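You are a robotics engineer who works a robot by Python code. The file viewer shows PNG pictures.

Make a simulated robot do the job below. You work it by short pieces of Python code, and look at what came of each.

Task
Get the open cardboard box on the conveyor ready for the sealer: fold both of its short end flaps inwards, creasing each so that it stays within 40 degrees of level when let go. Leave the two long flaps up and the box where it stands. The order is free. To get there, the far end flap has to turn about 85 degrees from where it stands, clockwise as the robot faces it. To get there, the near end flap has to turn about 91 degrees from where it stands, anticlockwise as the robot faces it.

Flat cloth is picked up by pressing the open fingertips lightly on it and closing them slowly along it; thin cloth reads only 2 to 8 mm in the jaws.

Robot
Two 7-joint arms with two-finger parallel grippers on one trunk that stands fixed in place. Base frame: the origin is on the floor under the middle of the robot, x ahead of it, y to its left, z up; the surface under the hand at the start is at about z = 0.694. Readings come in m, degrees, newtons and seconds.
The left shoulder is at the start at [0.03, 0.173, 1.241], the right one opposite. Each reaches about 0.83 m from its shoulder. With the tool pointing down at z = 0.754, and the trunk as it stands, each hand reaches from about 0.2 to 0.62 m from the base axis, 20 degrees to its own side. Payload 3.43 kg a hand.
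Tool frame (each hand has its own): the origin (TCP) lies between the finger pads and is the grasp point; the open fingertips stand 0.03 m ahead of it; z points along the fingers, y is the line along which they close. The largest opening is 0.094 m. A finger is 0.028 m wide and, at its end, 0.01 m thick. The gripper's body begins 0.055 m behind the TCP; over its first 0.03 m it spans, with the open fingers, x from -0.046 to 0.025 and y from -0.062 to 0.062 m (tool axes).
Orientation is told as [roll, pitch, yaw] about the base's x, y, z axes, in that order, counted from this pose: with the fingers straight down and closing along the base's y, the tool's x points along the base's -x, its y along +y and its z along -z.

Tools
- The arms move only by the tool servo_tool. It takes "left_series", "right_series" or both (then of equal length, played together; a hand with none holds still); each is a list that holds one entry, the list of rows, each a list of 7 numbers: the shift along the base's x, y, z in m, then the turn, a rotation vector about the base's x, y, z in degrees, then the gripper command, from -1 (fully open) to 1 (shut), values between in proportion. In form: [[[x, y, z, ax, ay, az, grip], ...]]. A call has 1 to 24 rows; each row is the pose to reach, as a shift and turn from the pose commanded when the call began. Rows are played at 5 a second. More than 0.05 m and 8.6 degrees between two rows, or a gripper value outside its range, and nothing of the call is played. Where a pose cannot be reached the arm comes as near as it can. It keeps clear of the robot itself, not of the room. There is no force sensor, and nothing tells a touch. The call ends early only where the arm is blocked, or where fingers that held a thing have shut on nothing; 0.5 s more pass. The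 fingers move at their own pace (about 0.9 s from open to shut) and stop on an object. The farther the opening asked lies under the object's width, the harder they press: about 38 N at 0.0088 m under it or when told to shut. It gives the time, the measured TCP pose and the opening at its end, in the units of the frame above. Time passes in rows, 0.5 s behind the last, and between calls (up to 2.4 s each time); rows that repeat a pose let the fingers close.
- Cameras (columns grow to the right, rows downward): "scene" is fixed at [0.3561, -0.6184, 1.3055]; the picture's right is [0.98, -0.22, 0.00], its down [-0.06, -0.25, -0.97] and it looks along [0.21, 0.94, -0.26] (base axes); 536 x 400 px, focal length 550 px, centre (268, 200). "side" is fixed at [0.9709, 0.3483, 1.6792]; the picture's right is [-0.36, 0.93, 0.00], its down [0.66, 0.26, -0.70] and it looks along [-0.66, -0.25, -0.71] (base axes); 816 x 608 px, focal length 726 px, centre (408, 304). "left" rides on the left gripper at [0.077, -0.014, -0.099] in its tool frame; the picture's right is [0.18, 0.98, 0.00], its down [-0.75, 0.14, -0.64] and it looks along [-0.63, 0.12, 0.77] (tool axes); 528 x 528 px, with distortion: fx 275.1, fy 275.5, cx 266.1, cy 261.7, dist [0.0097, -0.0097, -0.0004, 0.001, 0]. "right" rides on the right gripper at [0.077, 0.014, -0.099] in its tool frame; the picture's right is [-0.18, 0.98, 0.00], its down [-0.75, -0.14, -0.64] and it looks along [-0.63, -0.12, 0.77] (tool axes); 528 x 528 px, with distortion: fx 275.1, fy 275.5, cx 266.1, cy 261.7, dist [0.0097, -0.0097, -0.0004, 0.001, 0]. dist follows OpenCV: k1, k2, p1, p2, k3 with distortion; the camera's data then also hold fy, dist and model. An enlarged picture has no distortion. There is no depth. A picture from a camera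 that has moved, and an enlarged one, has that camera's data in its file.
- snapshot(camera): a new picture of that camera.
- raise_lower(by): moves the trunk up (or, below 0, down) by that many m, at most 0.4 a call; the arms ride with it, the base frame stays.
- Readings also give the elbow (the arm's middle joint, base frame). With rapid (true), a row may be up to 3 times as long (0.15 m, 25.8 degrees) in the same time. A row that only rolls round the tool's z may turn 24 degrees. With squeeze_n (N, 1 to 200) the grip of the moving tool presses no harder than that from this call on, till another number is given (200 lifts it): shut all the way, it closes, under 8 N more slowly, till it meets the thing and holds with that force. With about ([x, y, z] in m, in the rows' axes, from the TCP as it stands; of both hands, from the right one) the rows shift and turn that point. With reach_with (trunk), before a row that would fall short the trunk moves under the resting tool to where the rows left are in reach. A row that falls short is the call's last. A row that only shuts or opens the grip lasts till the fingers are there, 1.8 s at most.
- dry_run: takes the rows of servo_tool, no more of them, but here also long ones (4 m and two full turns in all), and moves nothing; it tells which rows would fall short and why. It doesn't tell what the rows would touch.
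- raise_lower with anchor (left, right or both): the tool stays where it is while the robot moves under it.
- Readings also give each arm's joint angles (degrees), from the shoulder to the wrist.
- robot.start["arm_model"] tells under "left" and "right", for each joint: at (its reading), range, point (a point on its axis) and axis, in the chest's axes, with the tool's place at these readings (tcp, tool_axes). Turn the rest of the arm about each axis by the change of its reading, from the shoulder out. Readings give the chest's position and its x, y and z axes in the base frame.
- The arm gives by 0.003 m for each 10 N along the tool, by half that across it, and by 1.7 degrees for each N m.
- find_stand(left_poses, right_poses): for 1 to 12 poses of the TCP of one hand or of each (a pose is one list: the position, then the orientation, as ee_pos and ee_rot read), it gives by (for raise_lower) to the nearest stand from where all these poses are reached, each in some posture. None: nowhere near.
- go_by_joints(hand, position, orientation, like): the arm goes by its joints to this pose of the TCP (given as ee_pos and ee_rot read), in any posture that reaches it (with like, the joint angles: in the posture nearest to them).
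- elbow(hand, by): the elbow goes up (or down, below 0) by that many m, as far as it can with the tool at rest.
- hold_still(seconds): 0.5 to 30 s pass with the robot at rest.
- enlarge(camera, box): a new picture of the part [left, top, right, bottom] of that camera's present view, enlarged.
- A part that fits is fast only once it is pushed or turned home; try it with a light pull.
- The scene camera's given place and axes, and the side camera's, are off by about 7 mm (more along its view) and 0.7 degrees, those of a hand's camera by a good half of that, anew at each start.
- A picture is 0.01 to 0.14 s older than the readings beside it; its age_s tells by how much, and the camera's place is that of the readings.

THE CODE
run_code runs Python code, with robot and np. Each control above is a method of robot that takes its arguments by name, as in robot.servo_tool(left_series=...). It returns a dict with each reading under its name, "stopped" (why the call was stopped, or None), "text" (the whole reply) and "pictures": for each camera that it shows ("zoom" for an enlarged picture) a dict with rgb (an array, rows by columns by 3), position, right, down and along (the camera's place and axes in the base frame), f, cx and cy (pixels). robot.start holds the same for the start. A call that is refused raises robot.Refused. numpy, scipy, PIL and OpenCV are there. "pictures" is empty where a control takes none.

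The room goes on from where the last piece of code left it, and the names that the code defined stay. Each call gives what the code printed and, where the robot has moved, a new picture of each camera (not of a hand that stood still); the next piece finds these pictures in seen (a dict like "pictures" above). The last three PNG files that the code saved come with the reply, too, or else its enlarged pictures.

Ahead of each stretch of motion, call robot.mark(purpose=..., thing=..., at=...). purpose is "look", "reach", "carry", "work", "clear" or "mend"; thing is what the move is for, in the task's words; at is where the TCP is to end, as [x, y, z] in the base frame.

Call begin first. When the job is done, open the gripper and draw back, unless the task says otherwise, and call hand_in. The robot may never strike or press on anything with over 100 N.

Request:
begin()

```text
The code runs in /workdir/runs/start0.
t: 0.0
left_ee_pos: [0.2686, 0.4581, 1.1821]
left_ee_rot: [0.0, 0.0, 0.0]
left_gripper_width: 0.0939
left_joint angles: [42.5, 0.1, 0.1, 113.6, -18.3, 53.8, -33.2]
left_elbow: [0.0582, 0.3095, 1.5343]
right_ee_pos: [0.4706, -0.1543, 1.2691]
right_ee_rot: [0.0, -0.1, -0.1]
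right_gripper_width: 0.0937
right_joint angles: [-13.3, 23.2, -1.0, 86.8, -19.8, 75.3, 18.4]
right_elbow: [0.1862, -0.2363, 1.5178]
trunk travel left (down, up): [-0.358, 0.052]
chest position: [0.0004, 0.001, 1.24]
chest axes: [[1.0, 0.0, 0.0], [0.0, 1.0, 0.0], [0.0, 0.0, 1.0]]
at 0 s; pictures: scene, right, left, side
```

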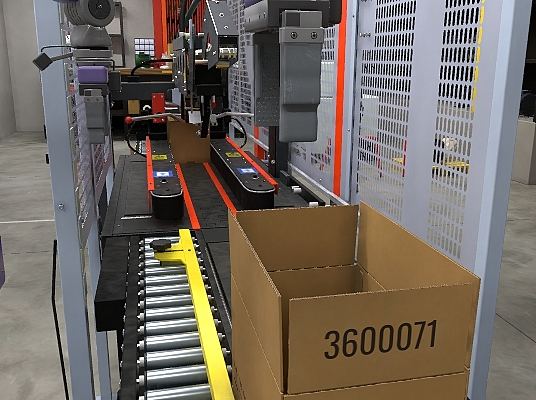

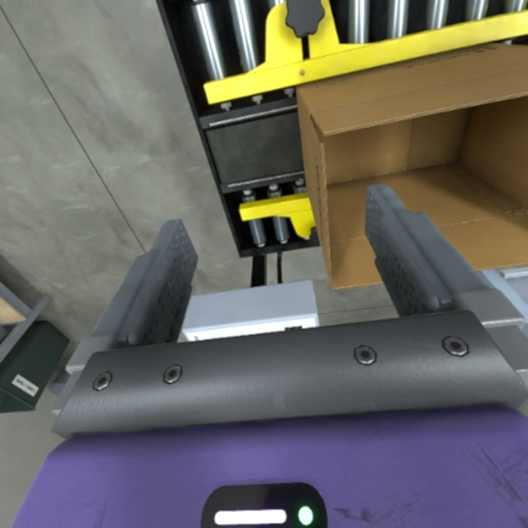

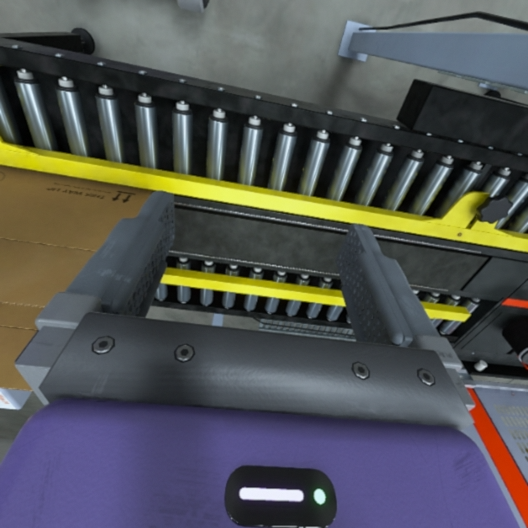

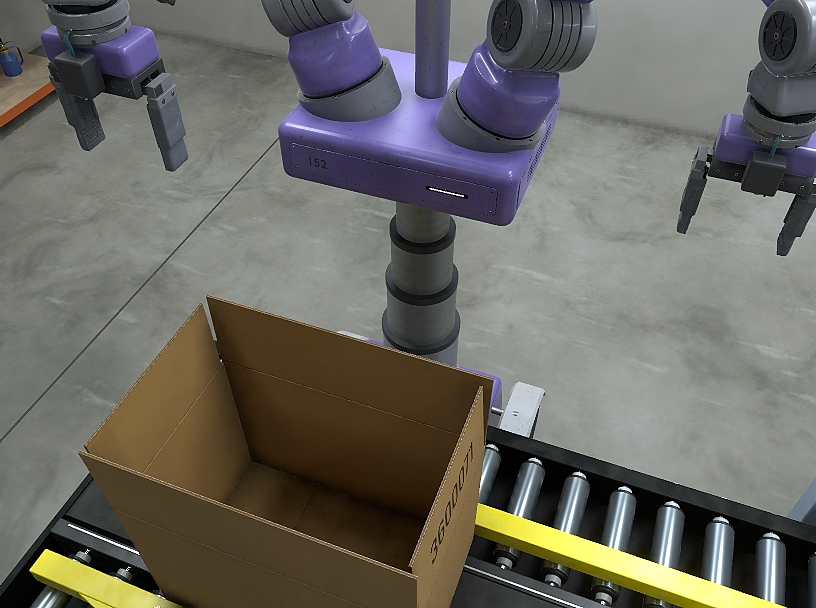

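```python
from PIL import Image
print(robot.start.keys())
print(robot.start['text'] if 'text' in robot.start else '')
P0=robot.start['pictures']
for k,v in P0.items():
    print(k,{a:b for a,b in v.items() if a!='rgb'})
print(robot.start['arm_model'])
z1=robot.enlarge(camera='scene',box=[210,180,500,400])
z2=robot.enlarge(camera='side',box=[60,270,520,608])
for z in (z1,z2):
    print(z['pictures'].keys()); print({a:(b if a!='rgb' else b.shape) for a,b in z['pictures']['zoom'].items()})
```

```text
dict_keys(['stopped', 'text', 't', 'left_ee_pos', 'left_ee_rot', 'left_gripper_width', 'left_joint angles', 'left_elbow', 'right_ee_pos', 'right_ee_rot', 'right_gripper_width', 'right_joint angles', 'right_elbow', 'trunk travel left (down, up)', 'chest position', 'chest axes', 'pictures', 'arm_model'])
t: 0.0
left_ee_pos: [0.2686, 0.4581, 1.1821]
left_ee_rot: [0.0, 0.0, 0.0]
left_gripper_width: 0.0939
left_joint angles: [42.5, 0.1, 0.1, 113.6, -18.3, 53.8, -33.2]
left_elbow: [0.0582, 0.3095, 1.5343]
right_ee_pos: [0.4706, -0.1543, 1.2691]
right_ee_rot: [0.0, -0.1, -0.1]
right_gripper_width: 0.0937
right_joint angles: [-13.3, 23.2, -1.0, 86.8, -19.8, 75.3, 18.4]
right_elbow: [0.1862, -0.2363, 1.5178]
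trunk travel left (down, up): [-0.358, 0.052]
chest position: [0.0004, 0.001, 1.24]
chest axes: [[1.0, 0.0, 0.0], [0.0, 1.0, 0.0], [0.0, 0.0, 1.0]]
scene {'position': array([ 0.3561, -0.6184,  1.3055]), 'right': array([ 0.9758, -0.2189,  0.    ]), 'down': array([-0.0559, -0.2493, -0.9668]), 'along': array([ 0.2116,  0.9434, -0.2555]), 'f': 549.5, 'cx': 268.0, 'cy': 200.0, 'age_s': 0.103}
right {'position': array([ 0.3946, -0.1406,  1.3705]), 'right': array([1.843e-01, 9.829e-01, 2.000e-04]), 'down': array([ 0.7532, -0.1413,  0.6424]), 'along': array([ 0.6314, -0.1182, -0.7663]), 'f': 275.1, 'cx': 266.1, 'cy': 261.7, 'fy': 275.5, 'dist': array([ 0.0097, -0.0097, -0.0004,  0.001 ,  0.    ]), 'model': 'radial', 'age_s': 0.034}
left {'position': array([0.1906, 0.4436, 1.2814]), 'right': array([-1.836e-01,  9.830e-01, -2.000e-04]), 'down': array([0.7541, 0.1409, 0.6416]), 'along': array([ 0.6307,  0.1176, -0.7671]), 'f': 275.1, 'cx': 266.1, 'cy': 261.7, 'fy': 275.5, 'dist': array([ 0.0097, -0.0097, -0.0004,  0.001 ,  0.    ]), 'model': 'radial', 'age_s': 0.042}
side {'position': array([0.9709, 0.3483, 1.6792]), 'right': array([-0.3619,  0.9322,  0.    ]), 'down': array([ 0.6632,  0.2574, -0.7028]), 'along': array([-0.6552, -0.2543, -0.7114]), 'f': 725.5, 'cx': 408.0, 'cy': 304.0, 'age_s': 0.107}
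{'left': {'at': [42.51, 0.13, 0.06, 113.62, -18.26, 53.82, -33.23], 'range': [[-129.0, 129.0], [-84.0, 118.0], [-147.0, 147.0], [2.0, 147.0], [-164.0, 164.0], [-115.0, 115.0], [-172.0, 172.0]], 'point': [[0.03, 0.1192, -0.1485], [0.03, 0.1734, 0.0], [0.0302, 0.2067, 0.0908], [0.0567, 0.3069, 0.2944], [0.1316, 0.3693, 0.2654], [0.2682, 0.4588, 0.146], [0.2682, 0.4588, 0.076]], 'axis': [[0.0, 0.3429, 0.9394], [-0.6758, 0.6924, -0.2528], [-0.0017, -0.3443, -0.9389], [-0.6751, 0.693, -0.253], [-0.6753, -0.4423, 0.5902], [-0.5479, 0.8365, 0.0], [-0.0001, 0.0, 1.0]], 'slides': [False, False, False, False, False, False, False], 'tcp': [0.2682, 0.4588, -0.059], 'tool_axes': [[-1.0, 0.0, -0.0001], [0.0, 1.0, 0.0], [0.0001, 0.0, -1.0]]}, 'right': {'at': [-13.32, 23.24, -1.03, 86.79, -19.83, 75.29, 18.41], 'range': [[-129.0, 129.0], [-84.0, 118.0], [-147.0, 147.0], [2.0, 147.0], [-164.0, 164.0], [-115.0, 115.0], [-172.0, 172.0]], 'point': [[0.03, -0.1192, -0.1485], [0.03, -0.1734, 0.0], [0.0671, -0.1957, 0.0865], [0.1857, -0.2362, 0.2775], [0.2849, -0.216, 0.2857], [0.4708, -0.1544, 0.2344], [0.4708, -0.1544, 0.1644]], 'axis': [[0.0, 0.3429, -0.9394], [-0.2304, 0.9141, 0.3337], [0.384, -0.2297, 0.8943], [-0.2143, 0.9199, 0.3283], [0.9182, 0.3044, -0.2535], [-0.3146, 0.9492, 0.0002], [0.0003, 0.0003, -1.0]], 'slides': [False, False, False, False, False, False, False], 'tcp': [0.4708, -0.1543, 0.0294], 'tool_axes': [[-1.0, 0.0012, -0.0003], [0.0012, 1.0, 0.0003], [0.0003, 0.0003, -1.0]]}}
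dict_keys(['zoom'])
{'position': array([ 0.3561, -0.6184,  1.3055]), 'right': array([ 0.9758, -0.2189,  0.    ]), 'down': array([-0.0559, -0.2493, -0.9668]), 'along': array([ 0.2116,  0.9434, -0.2555]), 'f': 999.1, 'cx': 109.8, 'cy': 36.4, 'age_s': 0.103, 'rgb': (400, 536, 3)}
dict_keys(['zoom'])
{'position': array([0.9709, 0.3483, 1.6792]), 'right': array([-0.3619,  0.9322,  0.    ]), 'down': array([ 0.6632,  0.2574, -0.7028]), 'along': array([-0.6552, -0.2543, -0.7114]), 'f': 1286.9, 'cx': 617.3, 'cy': 68.7, 'age_s': 0.107, 'rgb': (608, 816, 3)}
at 0 s; pictures: 002_zoom.png, 003_zoom.png
```

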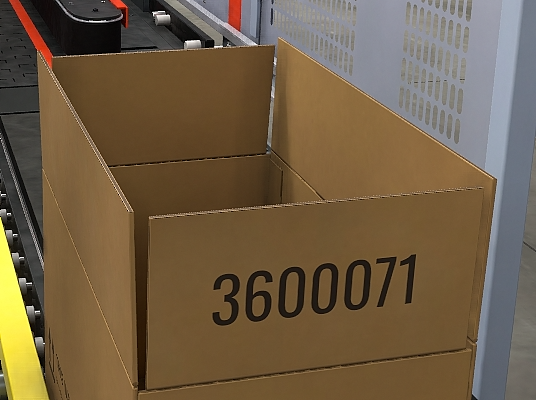

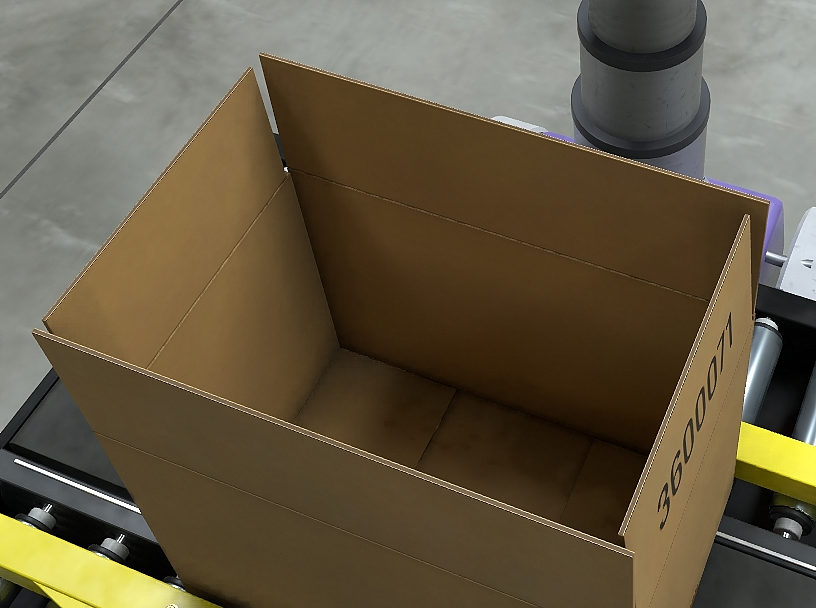

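```python
Z1=z1['pictures']['zoom'];Z2=z2['pictures']['zoom']
def ray(c,u,v):
    d=np.array(c['along'])+np.array(c['right'])*(u-c['cx'])/c['f']+np.array(c['down'])*(v-c['cy'])/c.get('fy',c['f'])
    return np.array(c['position']),d/np.linalg.norm(d)
def tri(*obs):
    A=np.zeros((3,3));b=np.zeros(3);rs=[]
    for c,u,v in obs:
        o,d=ray(c,u,v);M=np.eye(3)-np.outer(d,d);A+=M;b+=M@o;rs.append((o,M))
    p=np.linalg.solve(A,b)
    return p,[round(float(np.linalg.norm(M@(p-o))),4) for o,M in rs]
def proj(c,p):
    q=np.array(p)-c['position'];z=q@c['along']
    return np.array([c['cx']+c['f']*(q@c['right'])/z,c['cy']+c.get('fy',c['f'])*(q@c['down'])/z])
pts={'A':((149,218),(251,68)),'B':((482,188),(44,319)),'C':((52,57),(748,215)),'D':((275,45),(622,535)),
'E':((132,210),(261,54)),'F':((39,53),(768,201)),'G':((495,179),(33,331)),'H':((279,37),(633,555)),'h1':((140,390),(288,170))}
W={}
for k,(a,b) in pts.items():
    W[k],e=tri((Z1,*a),(Z2,*b));print(k,W[k].round(4),e, proj(P0['right'],W[k]).round(0),proj(P0['left'],W[k]).round(0))
for h in ('left','right'):
    p=np.array(robot.start[h+'_ee_pos'])
    for s in (-1,1):
        print(h,s,[proj(P0[c],p+[0,s*0.052,-0.03]).round(1) for c in ('scene','side')])
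Image.fromarray(P0['right']['rgb']).resize((1056,1056),Image.LANCZOS).save('r.png')
```

```text
A [ 0.4916 -0.1058  1.0585] [0.0027, 0.0027] [314. 139.] [-287.  268.]
B [ 0.7047 -0.1077  1.0567] [0.0021, 0.0021] [323. 279.] [-139.  368.]
C [0.4923 0.2451 1.0582] [0.0044, 0.0044] [694.  66.] [ 62. 308.]
D [0.7067 0.2448 1.0558] [0.0045, 0.0045] [572. 247.] [ 98. 387.]
E [ 0.4819 -0.1031  1.0635] [0.0031, 0.0031] [317. 130.] [-301.  264.]
F [0.481  0.2537 1.061 ] [0.0054, 0.0054] [719.  49.] [ 66. 304.]
G [ 0.715  -0.1053  1.0607] [0.002, 0.002] [325. 285.] [-135.  373.]
H [0.7154 0.2546 1.0603] [0.0036, 0.0036] [579. 252.] [104. 393.]
h1 [ 0.4866 -0.1046  0.9458] [0.0037, 0.0037] [304. 110.] [-164.  211.]
left -1 [array([ 95.6, 143.1]), array([680.4, 232.9])]
left 1 [array([ 99.7, 135.1]), array([778.1, 255. ])]
right -1 [array([295.5, 142.6]), array([ 96.3, 150.7])]
right 1 [array([266.7, 126.3]), array([178.5, 171. ])]
at 0 s; pictures: r.png
```

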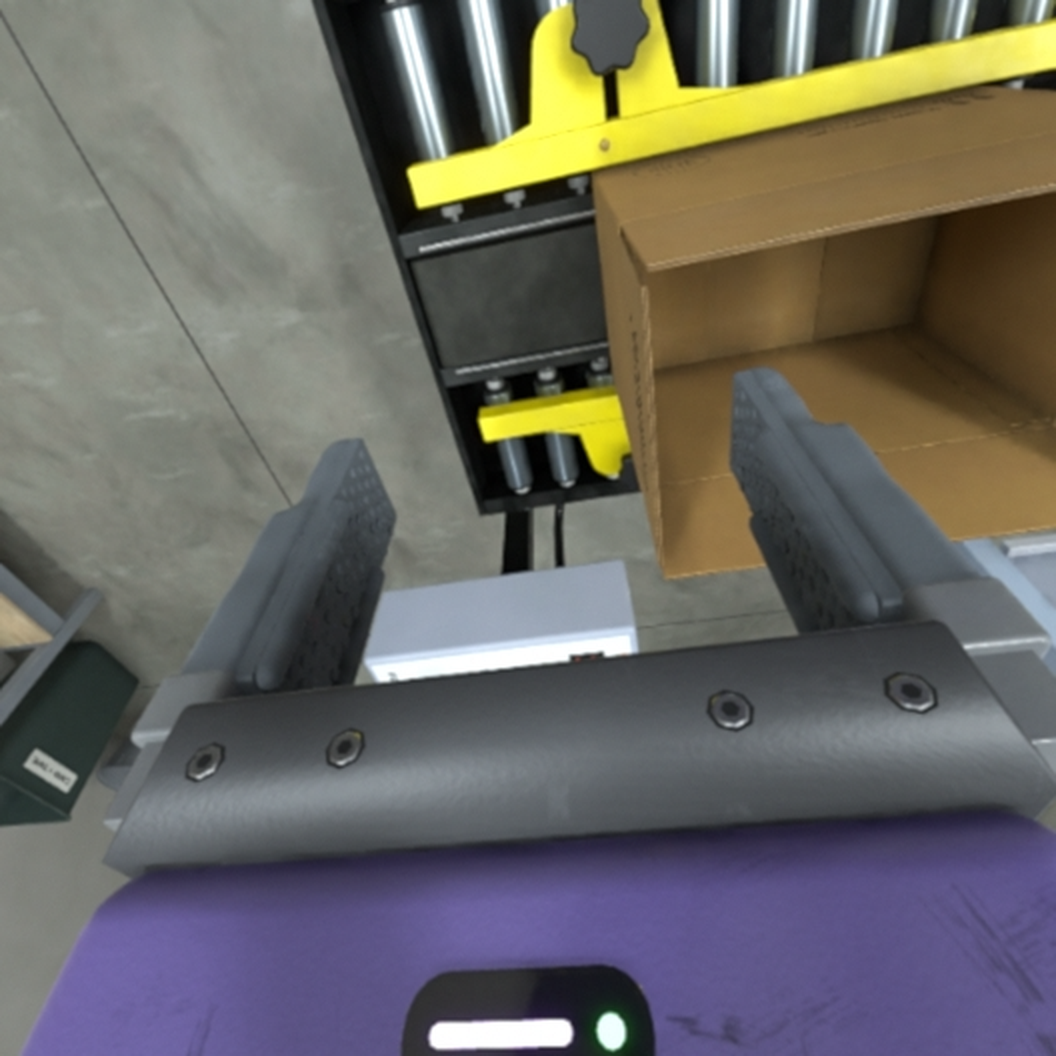

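```python
za=robot.enlarge(camera='side',box=[20,0,260,180])['pictures']['zoom']
zb=robot.enlarge(camera='side',box=[616,115,816,265])['pictures']['zoom']
zc=robot.enlarge(camera='scene',box=[190,0,400,157])['pictures']['zoom']
zd=robot.enlarge(camera='scene',box=[0,20,180,155])['pictures']['zoom']
Image.fromarray(za['rgb']).save('a.png');Image.fromarray(zb['rgb']).save('b.png')
Image.fromarray(np.hstack([zc['rgb'],zd['rgb']])).save('c.png')
```

```text
at 0 s; pictures: a.png, b.png, c.png
```

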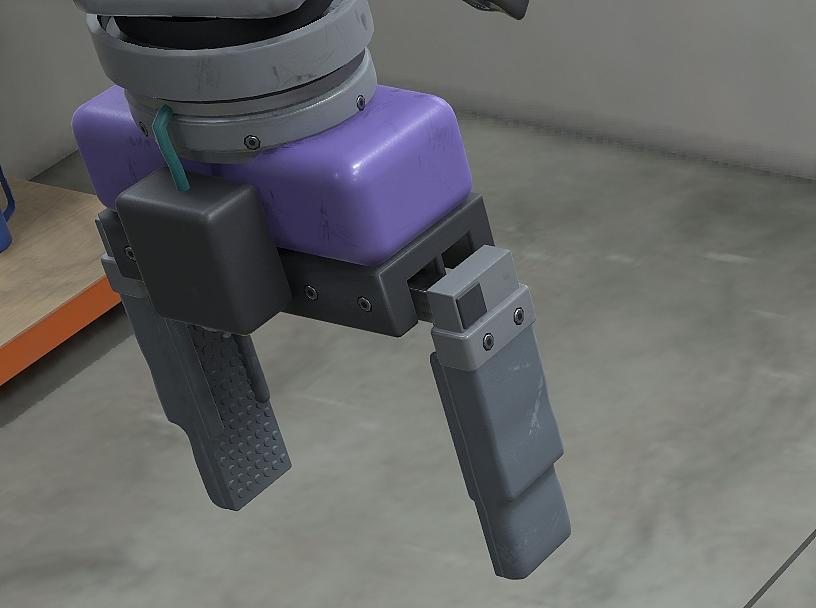

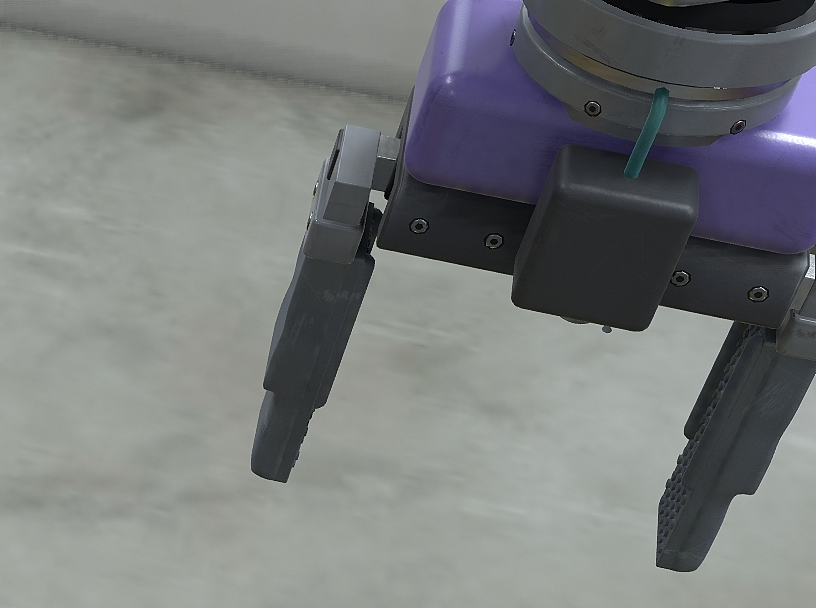

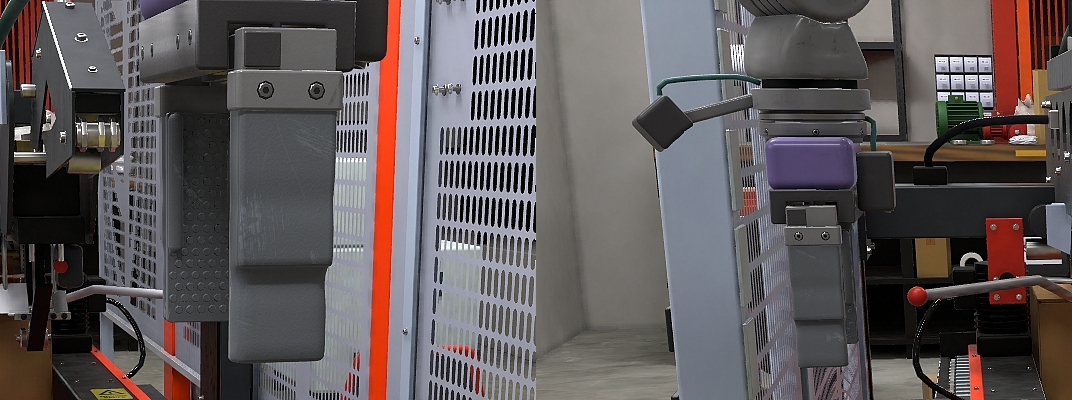

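```python
from scipy.optimize import least_squares
from scipy.spatial.transform import Rotation as Rot
def adj(c,d):
    R=Rot.from_rotvec(d[3:]).as_matrix();o=dict(c)
    o['position']=np.array(c['position'])+d[:3]
    for k in('right','down','along'):o[k]=R@np.array(c[k])
    return o
pR=np.array(robot.start['right_ee_pos']);pL=np.array(robot.start['left_ee_pos'])
known=[(1,za,pR+[0,-.047,-.03],(264,489)),(1,za,pR+[0,.056,-.03],(546,559)),
(1,zb,pL+[.013,-.047,-.03],(288,482)),(1,zb,pL+[.013,.047,-.03],(657,568)),
(0,zc,pR+[0,-.055,-.03],(277,361)),(0,zd,pL+[0,-.055,-.03],(286,367))]
names=list(pts)
obs=[(0,Z1,k,pts[k][0]) for k in names]+[(1,Z2,k,pts[k][1]) for k in names]+[(2,P0['right'],'E',(324.5,135.5)),(2,P0['right'],'G',(333,289)),(2,P0['right'],'h1',(310.5,114))]
def res(x):
    D=x[:18].reshape(3,6);X=dict(zip(names,x[18:].reshape(-1,3)));r=[]
    for i,c,p,uv in known:r+=list((proj(adj(c,D[i]),p)-uv)/5)
    for i,c,k,uv in obs:r+=list((proj(adj(c,D[i]),X[k])-uv)/(2 if i<2 else 1))
    for i in range(3):
        s=1 if i<2 else .6
        r+=list(D[i,:3]/(.006*s))+list(D[i,3:]/(np.radians(.6)*s))
    return np.array(r)
s=least_squares(res,np.r_[np.zeros(18),np.array([W[k] for k in names]).ravel()])
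Dc=s.x[:18].reshape(3,6);X=dict(zip(names,s.x[18:].reshape(-1,3)))
print(s.cost,Dc[:,:3].round(4),np.degrees(Dc[:,3:]).round(2))
for k in names:print(k,X[k].round(4))
def onplane(c,u,v,ax,val):
    o,d=ray(c,u,v);return o+d*(val-o[ax])/d[ax]
a1=adj(Z1,Dc[0]);a2=adj(Z2,Dc[1])
print('far hinge',onplane(a1,110,166,2,X['h1'][2]),onplane(a1,267,153,2,X['h1'][2]))
print('near hinge',onplane(a1,146,390,2,X['h1'][2]),onplane(a1,467,348,2,X['h1'][2]),onplane(a2,149,367,2,X['h1'][2]))
print('long hinge',onplane(a2,706,300,0,X['h1'][0]))
tl=[[.62,.30,1.065],[.62,.2,1.03],[.62,.18,.93]];tr=[[.62,-.14,1.065],[.62,-.04,1.03],[.62,-.02,.93]]
print(robot.dry_run(left_series=[[list(np.array(t)-pL)+[0,0,0,1] for t in tl]],right_series=[[list(np.array(t)-pR)+[0,0,0,1] for t in tr]])['text'])
```

```text
4.104083358242481 [[ 0.001   0.0028 -0.0033]
 [-0.0023 -0.0007 -0.005 ]
 [-0.0026 -0.0021 -0.0021]] [[ 0.28 -0.24  0.26]
 [ 0.05 -0.34  0.  ]
 [-0.16  0.17 -0.16]]
A [ 0.4944 -0.1011  1.0566]
B [ 0.7074 -0.1016  1.0567]
C [0.494  0.247  1.0576]
D [0.7075 0.2476 1.0575]
E [ 0.4849 -0.0988  1.0616]
F [0.4823 0.2555 1.0605]
G [ 0.718  -0.0986  1.0611]
H [0.7165 0.2571 1.062 ]
h1 [ 0.4895 -0.0999  0.944 ]
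far hinge [0.54988    0.25612982 0.94396295] [0.70919361 0.25740814 0.94396295]
near hinge [ 0.49370879 -0.10092673  0.94396295] [ 0.70954379 -0.10011906  0.94396295] [ 0.6650565  -0.09638908  0.94396295]
long hinge [0.4895487  0.22425473 0.94932969]
every row is in reach
at 0 s; pictures: scene, side
```

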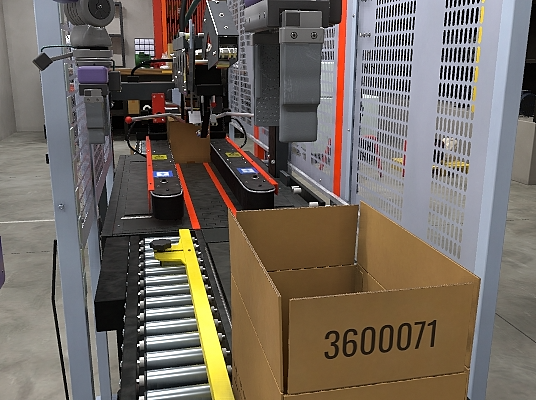

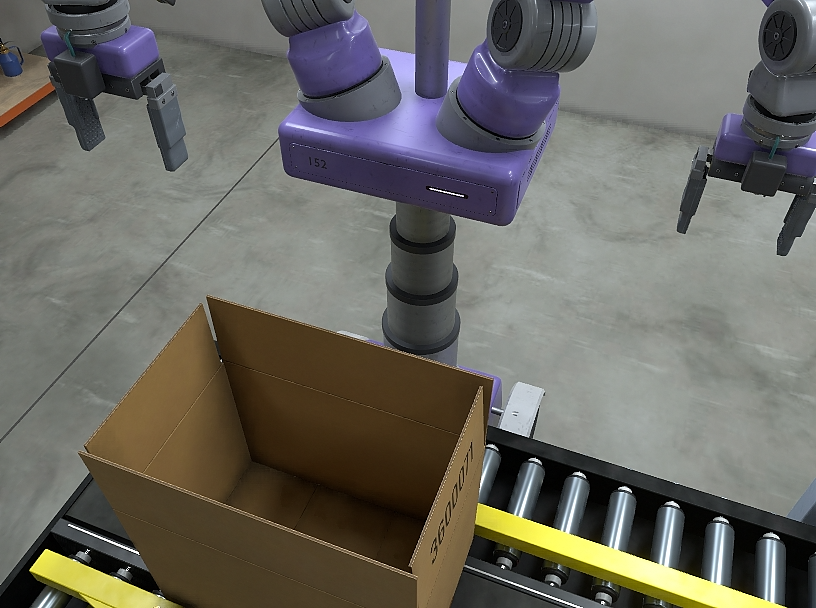

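```python
cur={'left':pL.copy(),'right':pR.copy()}
def play(L=None,R=None,g=1):
    kw={}
    for h,T in(('left',L),('right',R)):
        if T is None:continue
        gs=g if hasattr(g,'__len__') else [g]*len(T)
        kw[h+'_series']=[[[float(v) for v in np.array(t)-cur[h]]+[0,0,0,float(gg)] for t,gg in zip(T,gs)]]
    r=robot.servo_tool(**kw)
    for h,T in(('left',L),('right',R)):
        if T is not None:cur[h]=np.array(T[-1],float) if not r['stopped'] else np.array(r[h+'_ee_pos'])
    print(r['text']);return r
def ease(n):return (1-np.cos(np.pi*np.arange(1,n+1)/n))/2
XH=.618
gL=np.array([XH,.285,1.06]);gR=np.array([XH,-.133,1.06])
robot.mark(purpose='reach',thing='the two short end flaps of the box',at=gR.tolist())
e=ease(14)
r=play([pL+(gL-pL)*np.array([t,t,t**1.5]) for t in e],[pR+(gR-pR)*t for t in e])
```

```text
t: 3.2
left_ee_pos: [0.6178, 0.2858, 1.0597]
left_ee_rot: [0.0, 0.0, 0.0]
left_gripper_width: 0.0
left_joint angles: [11.8, 62.3, 6.5, 45.7, -27.1, 71.0, -0.2]
left_elbow: [0.3273, 0.2694, 1.3309]
right_ee_pos: [0.6176, -0.133, 1.0607]
right_ee_rot: [0.0, 0.0, -0.1]
right_gripper_width: 0.0
right_joint angles: [-5.5, 64.6, -2.3, 51.1, -19.5, 67.3, 12.6]
right_elbow: [0.335, -0.187, 1.3494]
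left joints allow a turn about the tool's z of: [180.0, -190.0]
right joints allow a turn about the tool's z of: [180.0, -200.0]
trunk travel left (down, up): [-0.358, 0.052]
chest position: [0.0005, 0.001, 1.24]
chest axes: [[1.0, 0.0, -0.0001], [0.0, 1.0, 0.0], [0.0001, 0.0, 1.0]]
at 3 s; pictures: scene, right, left, side
```

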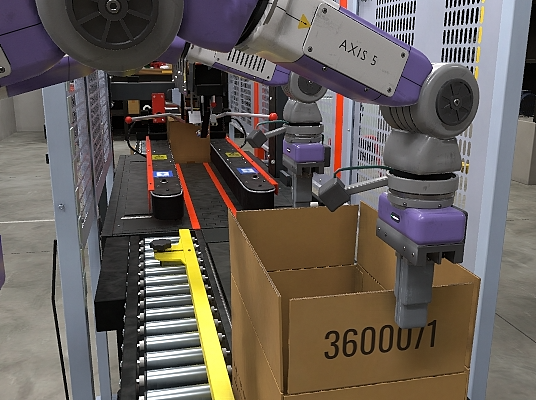

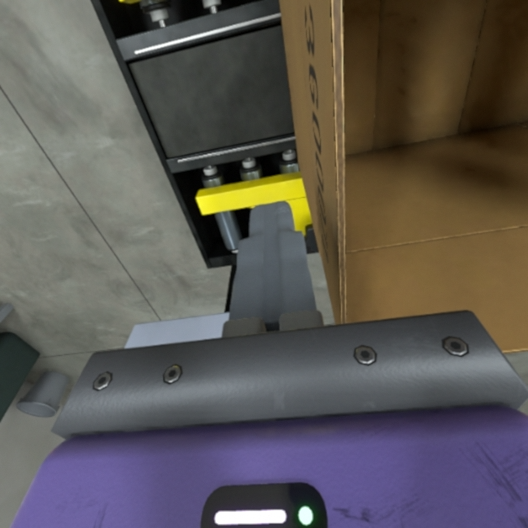

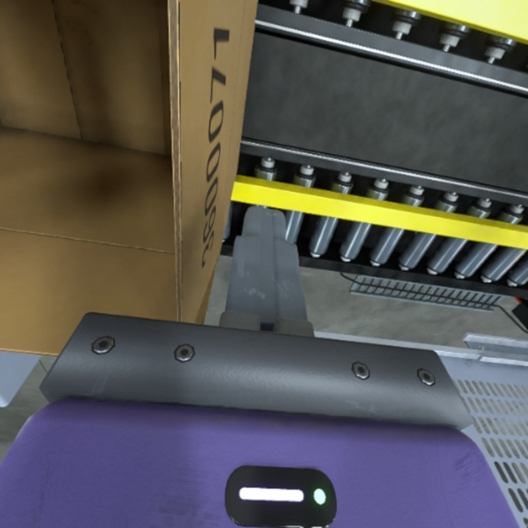

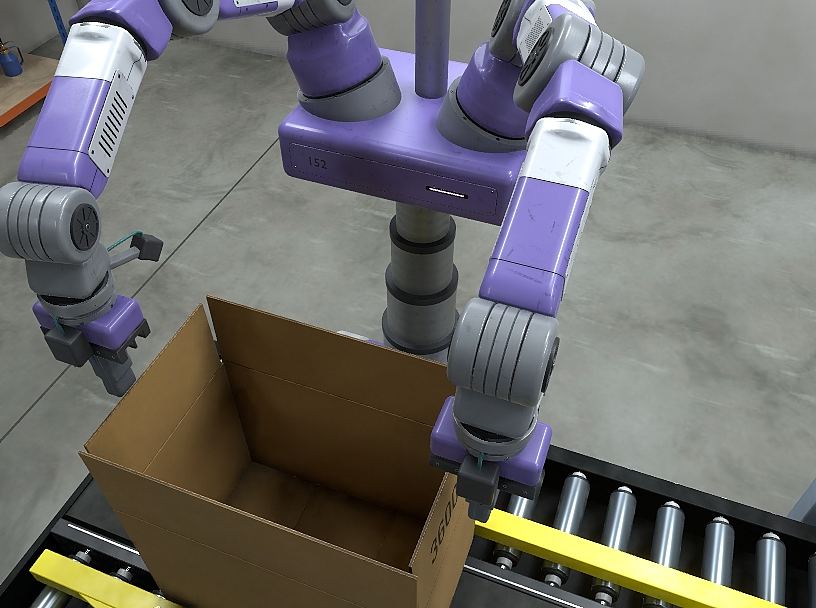

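```python
cr=seen['right'];cl=seen['left']
print('near top',[onplane(cr,u,v,2,1.057).round(4) for u,v in((338,10),(340,150),(342,310))])
print('far top',[onplane(cl,u,v,2,1.057).round(4) for u,v in((173,10),(176,150),(179,310))])
print('cam outer',tri((adj(seen['scene'],Dc[0]),333,195),(adj(seen['side'],Dc[1]),147,246)))
YN,YF,ZH=-.099,.256,.945
def tcp(side,phi,R):
    a=np.radians(phi);u=R*np.sin(a);w=R*np.cos(a)
    return np.array([XH,YN+u if side=='right' else YF-u,ZH+w+.03])
n=22
s_=np.arange(1,n+1)/n
v=np.minimum(1,np.minimum((np.arange(n)+1)/3,(n-np.arange(n))/4));s_=np.cumsum(v)/v.sum()
PH=122
phR=-21.8+(PH+21.8)*s_
phL=phR+np.interp(phR,[-21.8,-9,40,PH],[3,7,6,0])
Rr=np.interp(phR,[-21.8,-9,30,PH],[.091,.087,.085,.083])
AR=[tcp('right',p,q) for p,q in zip(phR,Rr)];AL=[tcp('left',p,q) for p,q in zip(phL,Rr)]
print(np.c_[AR,AL].round(3))
print(robot.dry_run(left_series=[[list(t-cur['left'])+[0,0,0,1] for t in AL]],right_series=[[list(t-cur['right'])+[0,0,0,1] for t in AR]])['text'])
```

```text
near top [array([ 0.5402, -0.0974,  1.057 ]), array([ 0.5791, -0.0974,  1.057 ]), array([ 0.671 , -0.0977,  1.057 ])]
far top [array([0.5407, 0.2455, 1.057 ]), array([0.5789, 0.2454, 1.057 ]), array([0.6691, 0.2451, 1.057 ])]
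cam outer (array([ 0.53206861, -0.11673255,  1.1722686 ]), [0.0005, 0.0005])
[[ 0.618 -0.129  1.06   0.618  0.28   1.062]
 [ 0.618 -0.121  1.061  0.618  0.27   1.063]
 [ 0.618 -0.11   1.061  0.618  0.256  1.062]
 [ 0.618 -0.099  1.062  0.618  0.245  1.061]
 [ 0.618 -0.087  1.06   0.618  0.235  1.058]
 [ 0.618 -0.077  1.058  0.618  0.224  1.055]
 [ 0.618 -0.066  1.054  0.618  0.215  1.05 ]
 [ 0.618 -0.057  1.049  0.618  0.206  1.044]
 [ 0.618 -0.048  1.043  0.618  0.198  1.037]
 [ 0.618 -0.04   1.035  0.618  0.191  1.029]
 [ 0.618 -0.032  1.027  0.618  0.185  1.021]
 [ 0.618 -0.026  1.018  0.618  0.18   1.012]
 [ 0.618 -0.022  1.008  0.618  0.177  1.003]
 [ 0.618 -0.018  0.998  0.618  0.174  0.993]
 [ 0.618 -0.016  0.987  0.618  0.173  0.983]
 [ 0.618 -0.015  0.977  0.618  0.172  0.973]
 [ 0.618 -0.016  0.966  0.618  0.173  0.963]
 [ 0.618 -0.018  0.955  0.618  0.175  0.954]
 [ 0.618 -0.021  0.945  0.618  0.179  0.944]
 [ 0.618 -0.025  0.938  0.618  0.182  0.937]
 [ 0.618 -0.027  0.933  0.618  0.184  0.933]
 [ 0.618 -0.029  0.931  0.618  0.186  0.931]]
every row is in reach
at 3 s; pictures: scene, side
```

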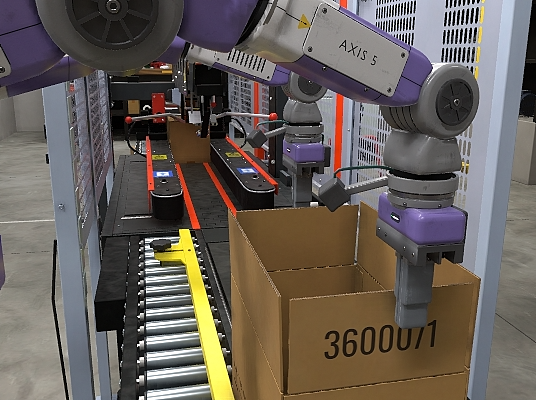

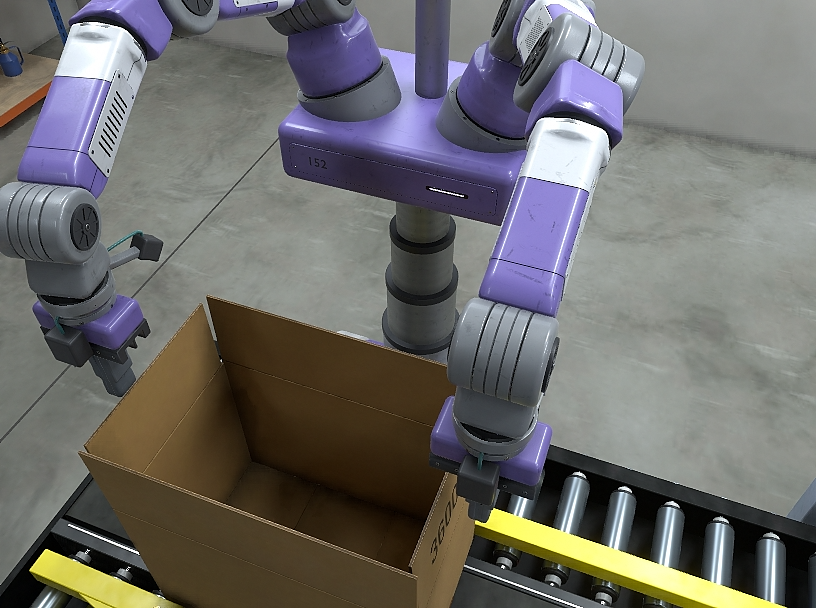

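```python
YN,YF=-.0965,.255
phR=-23.2+(PH+23.2)*s_
phL=phR+np.interp(phR,[-23.2,-9,40,PH],[3.8,7,5,0])
Rr=np.interp(phR,[-23.2,-9,30,PH],[.091,.087,.085,.083])
AR=[tcp('right',p,q) for p,q in zip(phR,Rr)];AL=[tcp('left',p,q) for p,q in zip(phL,Rr)]
robot.mark(purpose='work',thing='the two short end flaps of the box',at=AR[-1].tolist())
r=play(AL,AR)
```

```text
t: 8.1
left_ee_pos: [0.6166, 0.1853, 0.931]
left_ee_rot: [-0.1, 0.0, 0.0]
left_gripper_width: 0.0
left_joint angles: [7.0, 76.7, 6.4, 46.9, -31.1, 58.5, 11.4]
left_elbow: [0.3465, 0.2219, 1.2682]
right_ee_pos: [0.6189, -0.0258, 0.9333]
right_ee_rot: [0.1, -0.2, -0.1]
right_gripper_width: 0.0
right_joint angles: [-10.7, 88.3, -2.8, 32.6, -18.7, 64.1, 19.6]
right_elbow: [0.3501, -0.1123, 1.2387]
left joints allow a turn about the tool's z of: [190.0, -180.0]
right joints allow a turn about the tool's z of: [160.0, -200.0]
trunk travel left (down, up): [-0.358, 0.052]
chest position: [-0.0, 0.0005, 1.2422]
chest axes: [[1.0, 0.0, 0.0001], [0.0, 1.0, -0.0001], [-0.0001, 0.0001, 1.0]]
at 8 s; pictures: scene, right, left, side
```

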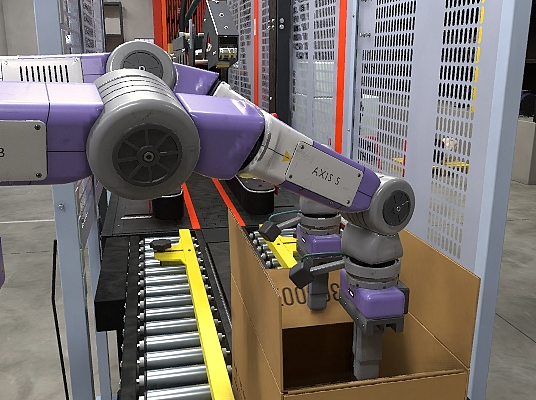

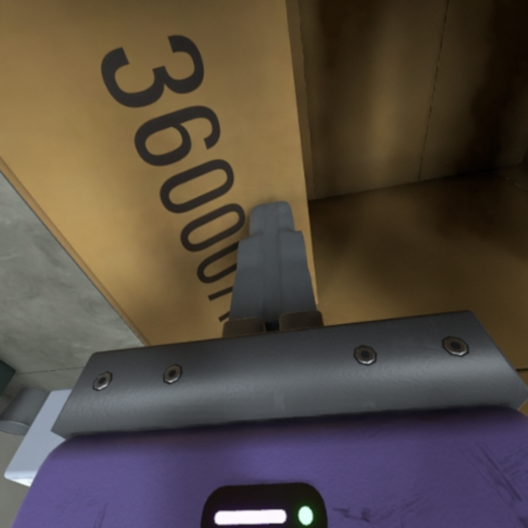

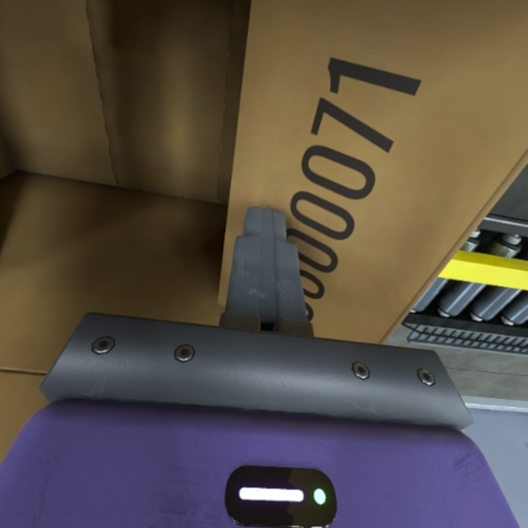

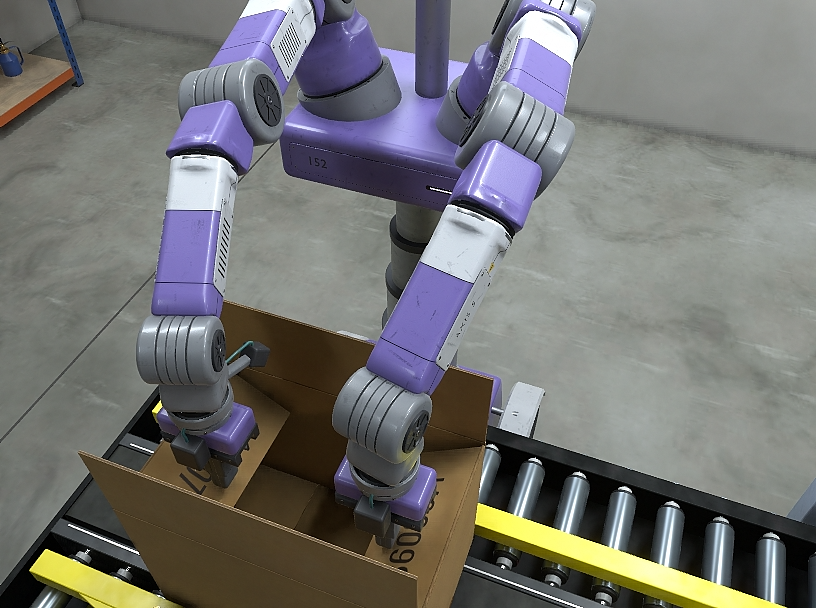

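```python
def flap_angle(c,u,v,side,L=.112):
    o,d=ray(c,u,v);best=[]
    for th in np.arange(-10,170,.25):
        a=np.radians(th);y=YN+L*np.sin(a) if side=='right' else YF-L*np.sin(a);z=ZH+L*np.cos(a)
        nrm=np.cross(d,[1,0,0]);nrm/=np.linalg.norm(nrm)
        best.append((th,(np.array([0,y,z])-o)@nrm))
    return [b[0] for a,b in zip(best,best[1:]) if a[1]*b[1]<=0]
print('pressed',flap_angle(seen['right'],297,120,'right'),flap_angle(seen['left'],238,120,'left'),flap_angle(adj(seen['side'],Dc[1]),290,412,'right'))
e=ease(10)
ph=PH+(38-PH)*e;RR=np.interp(ph,[38,80,PH],[.092,.083,.083])
BR=[tcp('right',p,q) for p,q in zip(ph,RR)];BL=[tcp('left',p,q) for p,q in zip(ph,RR)]
robot.mark(purpose='clear',thing='the two short end flaps of the box',at=BR[-1].tolist())
r=play(BL,BR)
```

```text
pressed [np.float64(49.5), np.float64(123.75)] [np.float64(49.75), np.float64(124.75)] [np.float64(97.5), np.float64(131.0)]
t: 10.4
left_ee_pos: [0.6189, 0.1981, 1.0466]
left_ee_rot: [0.0, 0.0, 0.0]
left_gripper_width: 0.0
left_joint angles: [4.9, 63.5, 7.0, 51.8, -28.8, 67.0, 10.1]
left_elbow: [0.3366, 0.2342, 1.3416]
right_ee_pos: [0.618, -0.0396, 1.0491]
right_ee_rot: [0.0, -0.2, -0.1]
right_gripper_width: 0.0
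right_joint angles: [-13.5, 72.5, -2.8, 43.2, -18.0, 69.7, 19.7]
right_elbow: [0.3387, -0.1252, 1.3254]
left joints allow a turn about the tool's z of: [190.0, -180.0]
right joints allow a turn about the tool's z of: [170.0, -200.0]
trunk travel left (down, up): [-0.358, 0.052]
chest position: [0.0001, 0.0004, 1.2422]
chest axes: [[1.0, 0.0, 0.0], [0.0, 1.0, 0.0], [0.0, 0.0, 1.0]]
at 10 s; pictures: scene, right, left, side
```

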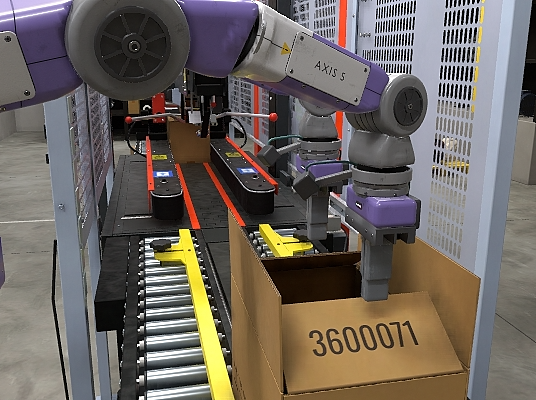

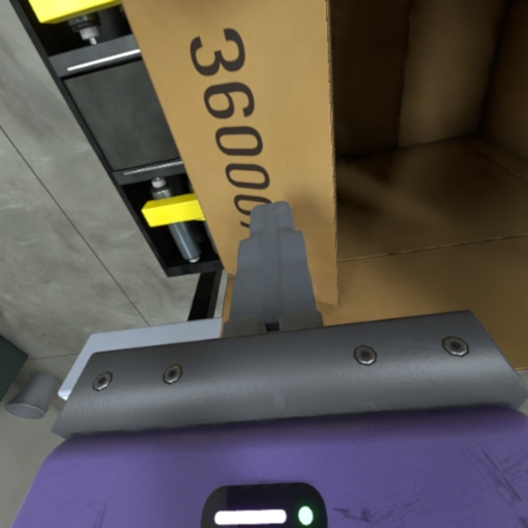

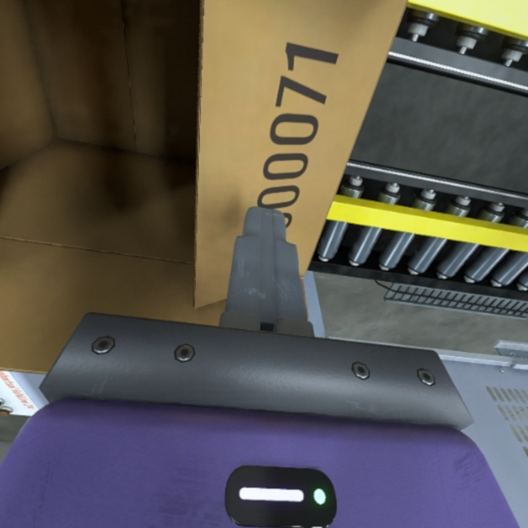

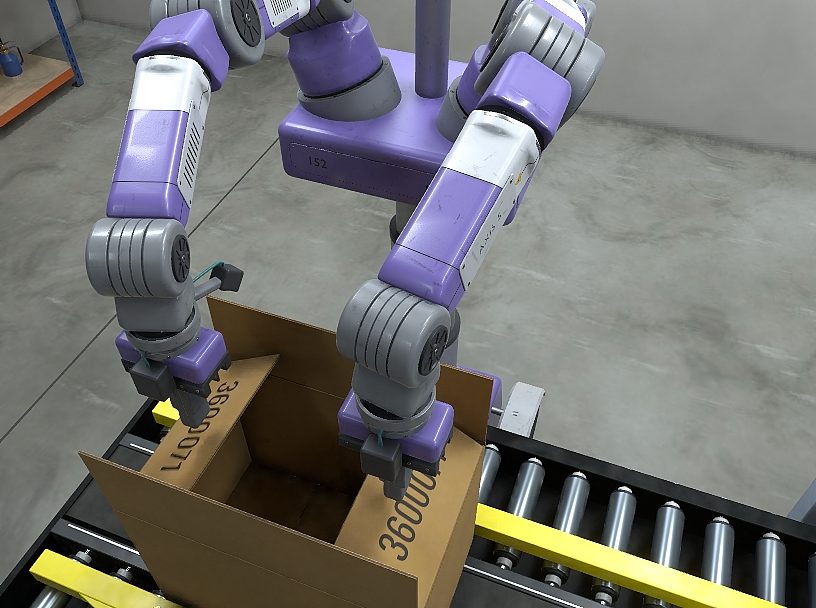

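```python
sc=adj(seen['scene'],Dc[0]);sd=adj(seen['side'],Dc[1])
print('near',flap_angle(seen['right'],333,120,'right'),flap_angle(sc,428,291,'right'),flap_angle(sd,279,355,'right'))
print('far',flap_angle(seen['left'],198,120,'left'),flap_angle(sc,280,258,'left'),flap_angle(sd,335,543,'left'))
y1=robot.enlarge(camera='scene',box=[230,215,480,400])['pictures']['zoom']
y2=robot.enlarge(camera='side',box=[100,300,510,605])['pictures']['zoom']
```

```text
near [np.float64(62.75), np.float64(97.25)] [np.float64(-6.5), np.float64(58.5)] [np.float64(56.75)]
far [np.float64(61.5), np.float64(98.0)] [np.float64(58.5)] [np.float64(55.5), np.float64(93.5)]
at 10 s; pictures: 018_zoom.png, 019_zoom.png
```

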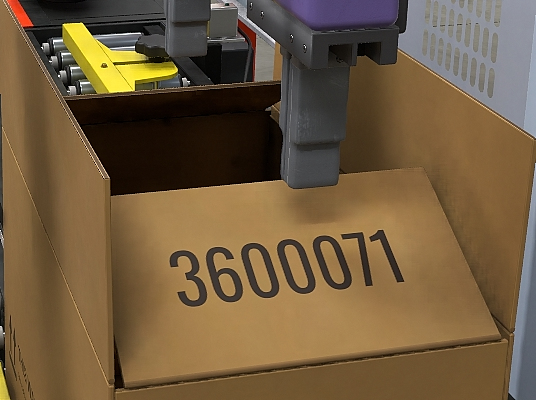

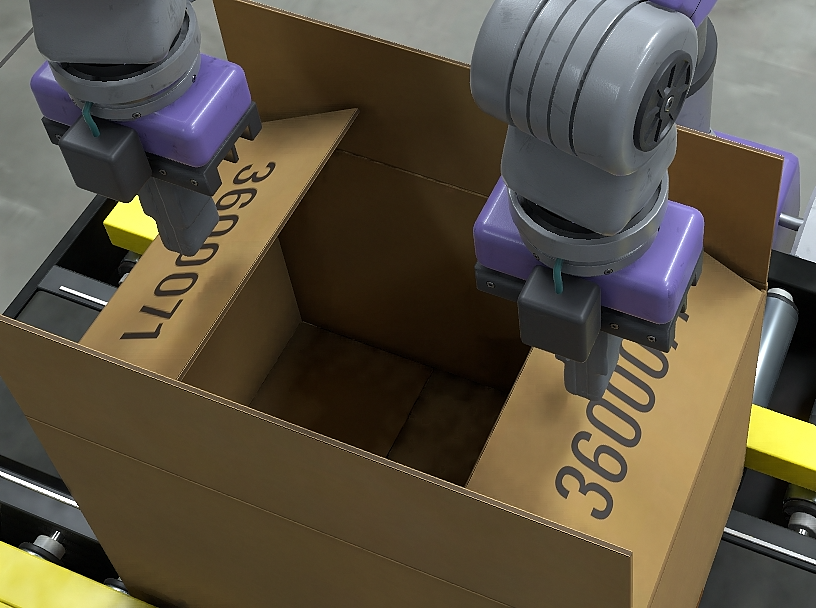

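```python
b1=robot.enlarge(camera='scene',box=[255,235,455,384])['pictures']['zoom']
robot.hold_still(seconds=5)
b2=robot.enlarge(camera='scene',box=[255,235,455,384])['pictures']['zoom']
def edges(z):
    g=z['rgb'].astype(float).mean(2)
    out=[]
    for c0,c1,r0,r1 in((110,130,150,200),(170,190,35,62)):
        p=g[r0:r1,c0:c1].mean(1);d=np.abs(np.diff(p));i=d.argmax();w=d[max(i-1,0):i+2];out.append(r0+.5+(w*np.arange(max(i-1,0),max(i-1,0)+len(w))).sum()/w.sum())
    return out
for z in(b1,b2):
    ed=edges(z);c=adj(z,Dc[0]);print(ed,flap_angle(c,120,ed[0],'right'),flap_angle(c,180,ed[1],'left'))
```

```text
[np.float64(182.3293363078639), np.float64(49.69019815994338)] [np.float64(-6.5), np.float64(58.5)] [np.float64(57.25)]
[np.float64(182.33577303778057), np.float64(49.694173032510214)] [np.float64(-6.5), np.float64(58.5)] [np.float64(57.25)]
at 15 s; pictures: scene, side, 020_zoom.png, 022_zoom.png
```

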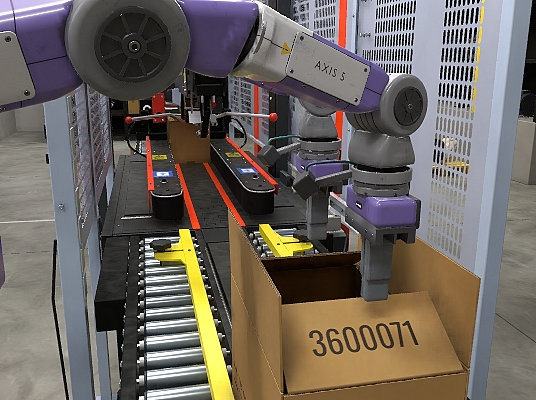

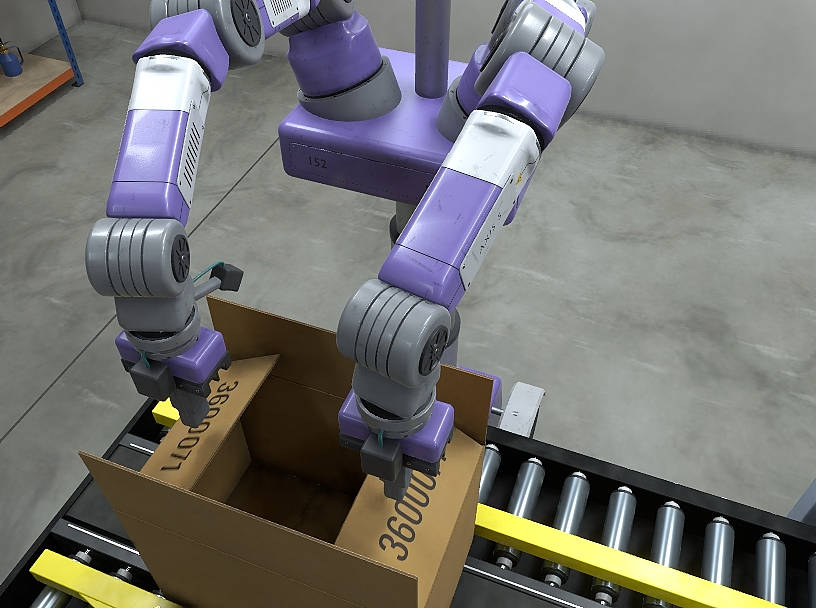

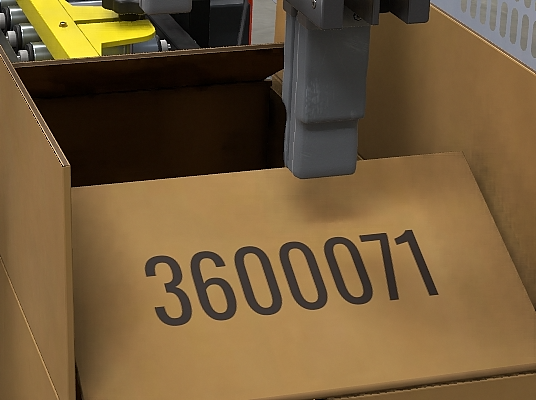

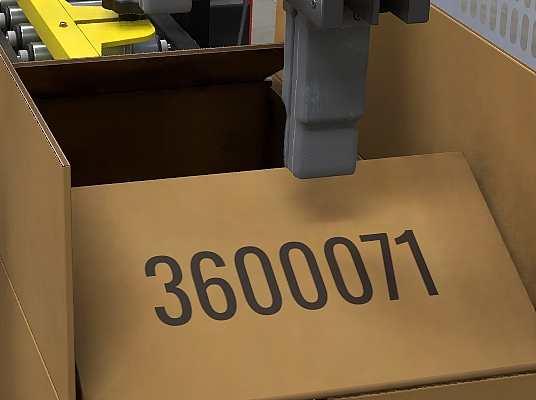

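```python
def yz(*ob):
    A=[];b=[]
    for c,u,v in ob:
        o,d=ray(c,u,v);nn=np.array([d[2],-d[1]]);nn/=np.linalg.norm(nn);A.append(nn);b.append(nn@o[1:])
    return np.linalg.lstsq(np.array(A),np.array(b),rcond=None)[0]
c1=adj(y1,Dc[0]);c2=adj(y2,Dc[1])
en=yz((c1,424,168),(c2,357,109));ef=yz((adj(b2,Dc[0]),180,49.7),(c2,468,484))
hn=yz((a1,146,390),(a2,149,367));hf=yz((a1,110,166),(c2,764,291))
print(en,hn,ef,hf)
for e_,h_ in((en,hn),(ef,hf)):
    d=e_-h_;print('len',np.linalg.norm(d).round(4),'above level',np.degrees(np.arctan2(d[1],abs(d[0]))).round(1))
oR=np.array([.52,-.14,1.21]);oL=np.array([.52,.28,1.21])
e=ease(10)
def out(p,g):return [p+(g-p)*np.array([t**2.2,t**1.6,1-(1-t)**1.3]) for t in e]
CR=out(cur['right'],oR);CL=out(cur['left'],oL)
print(np.c_[CR,CL].round(3))
```

```text
[-0.00421696  1.00405614] [-0.09773845  0.94174343] [0.16198512 1.00539276] [0.2569407  0.94362967]
len 0.1124 above level 33.7
len 0.1133 above level 33.0
[[ 0.618 -0.04   1.053  0.618  0.199  1.053]
 [ 0.617 -0.042  1.067  0.617  0.2    1.067]
 [ 0.615 -0.048  1.09   0.615  0.205  1.09 ]
 [ 0.609 -0.058  1.116  0.609  0.213  1.116]
 [ 0.597 -0.073  1.144  0.597  0.225  1.144]
 [ 0.579 -0.091  1.169  0.579  0.24   1.169]
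 [ 0.559 -0.109  1.189  0.559  0.255  1.189]
 [ 0.539 -0.125  1.202  0.539  0.268  1.202]
 [ 0.525 -0.136  1.209  0.525  0.277  1.209]
 [ 0.52  -0.14   1.21   0.52   0.28   1.21 ]]
at 15 s; pictures: none, as the robot has not moved
```

```python
robot.mark(purpose='clear',thing='the box',at=oR.tolist())
r=play(CL,CR,g=[1,1]+[-1]*8)
f1=robot.enlarge(camera='scene',box=[210,180,500,400])['pictures']['zoom']
f2=robot.enlarge(camera='side',box=[60,270,520,608])['pictures']['zoom']
b3=robot.enlarge(camera='scene',box=[255,235,455,384])['pictures']['zoom']
print(edges(b3))
```

```text
t: 17.9
left_ee_pos: [0.5197, 0.2802, 1.2091]
left_ee_rot: [0.1, 0.0, 0.0]
left_gripper_width: 0.0937
left_joint angles: [9.5, 31.3, 7.4, 76.9, -25.2, 72.5, 4.6]
left_elbow: [0.2266, 0.2914, 1.474]
right_ee_pos: [0.5205, -0.1396, 1.2113]
right_ee_rot: [0.2, 0.1, -0.1]
right_gripper_width: 0.0938
right_joint angles: [-13.1, 34.9, -4.0, 79.7, -18.4, 70.0, 16.9]
right_elbow: [0.2408, -0.2169, 1.4843]
left joints allow a turn about the tool's z of: [190.0, -220.0]
right joints allow a turn about the tool's z of: [210.0, -210.0]
trunk travel left (down, up): [-0.358, 0.052]
chest position: [0.0001, 0.0005, 1.2422]
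chest axes: [[1.0, 0.0, 0.0], [0.0, 1.0, -0.0001], [0.0, 0.0001, 1.0]]
[np.float64(182.35219052818343), np.float64(49.67591743119266)]
at 18 s; pictures: scene, right, left, side, 025_zoom.png, 026_zoom.png, 027_zoom.png
```

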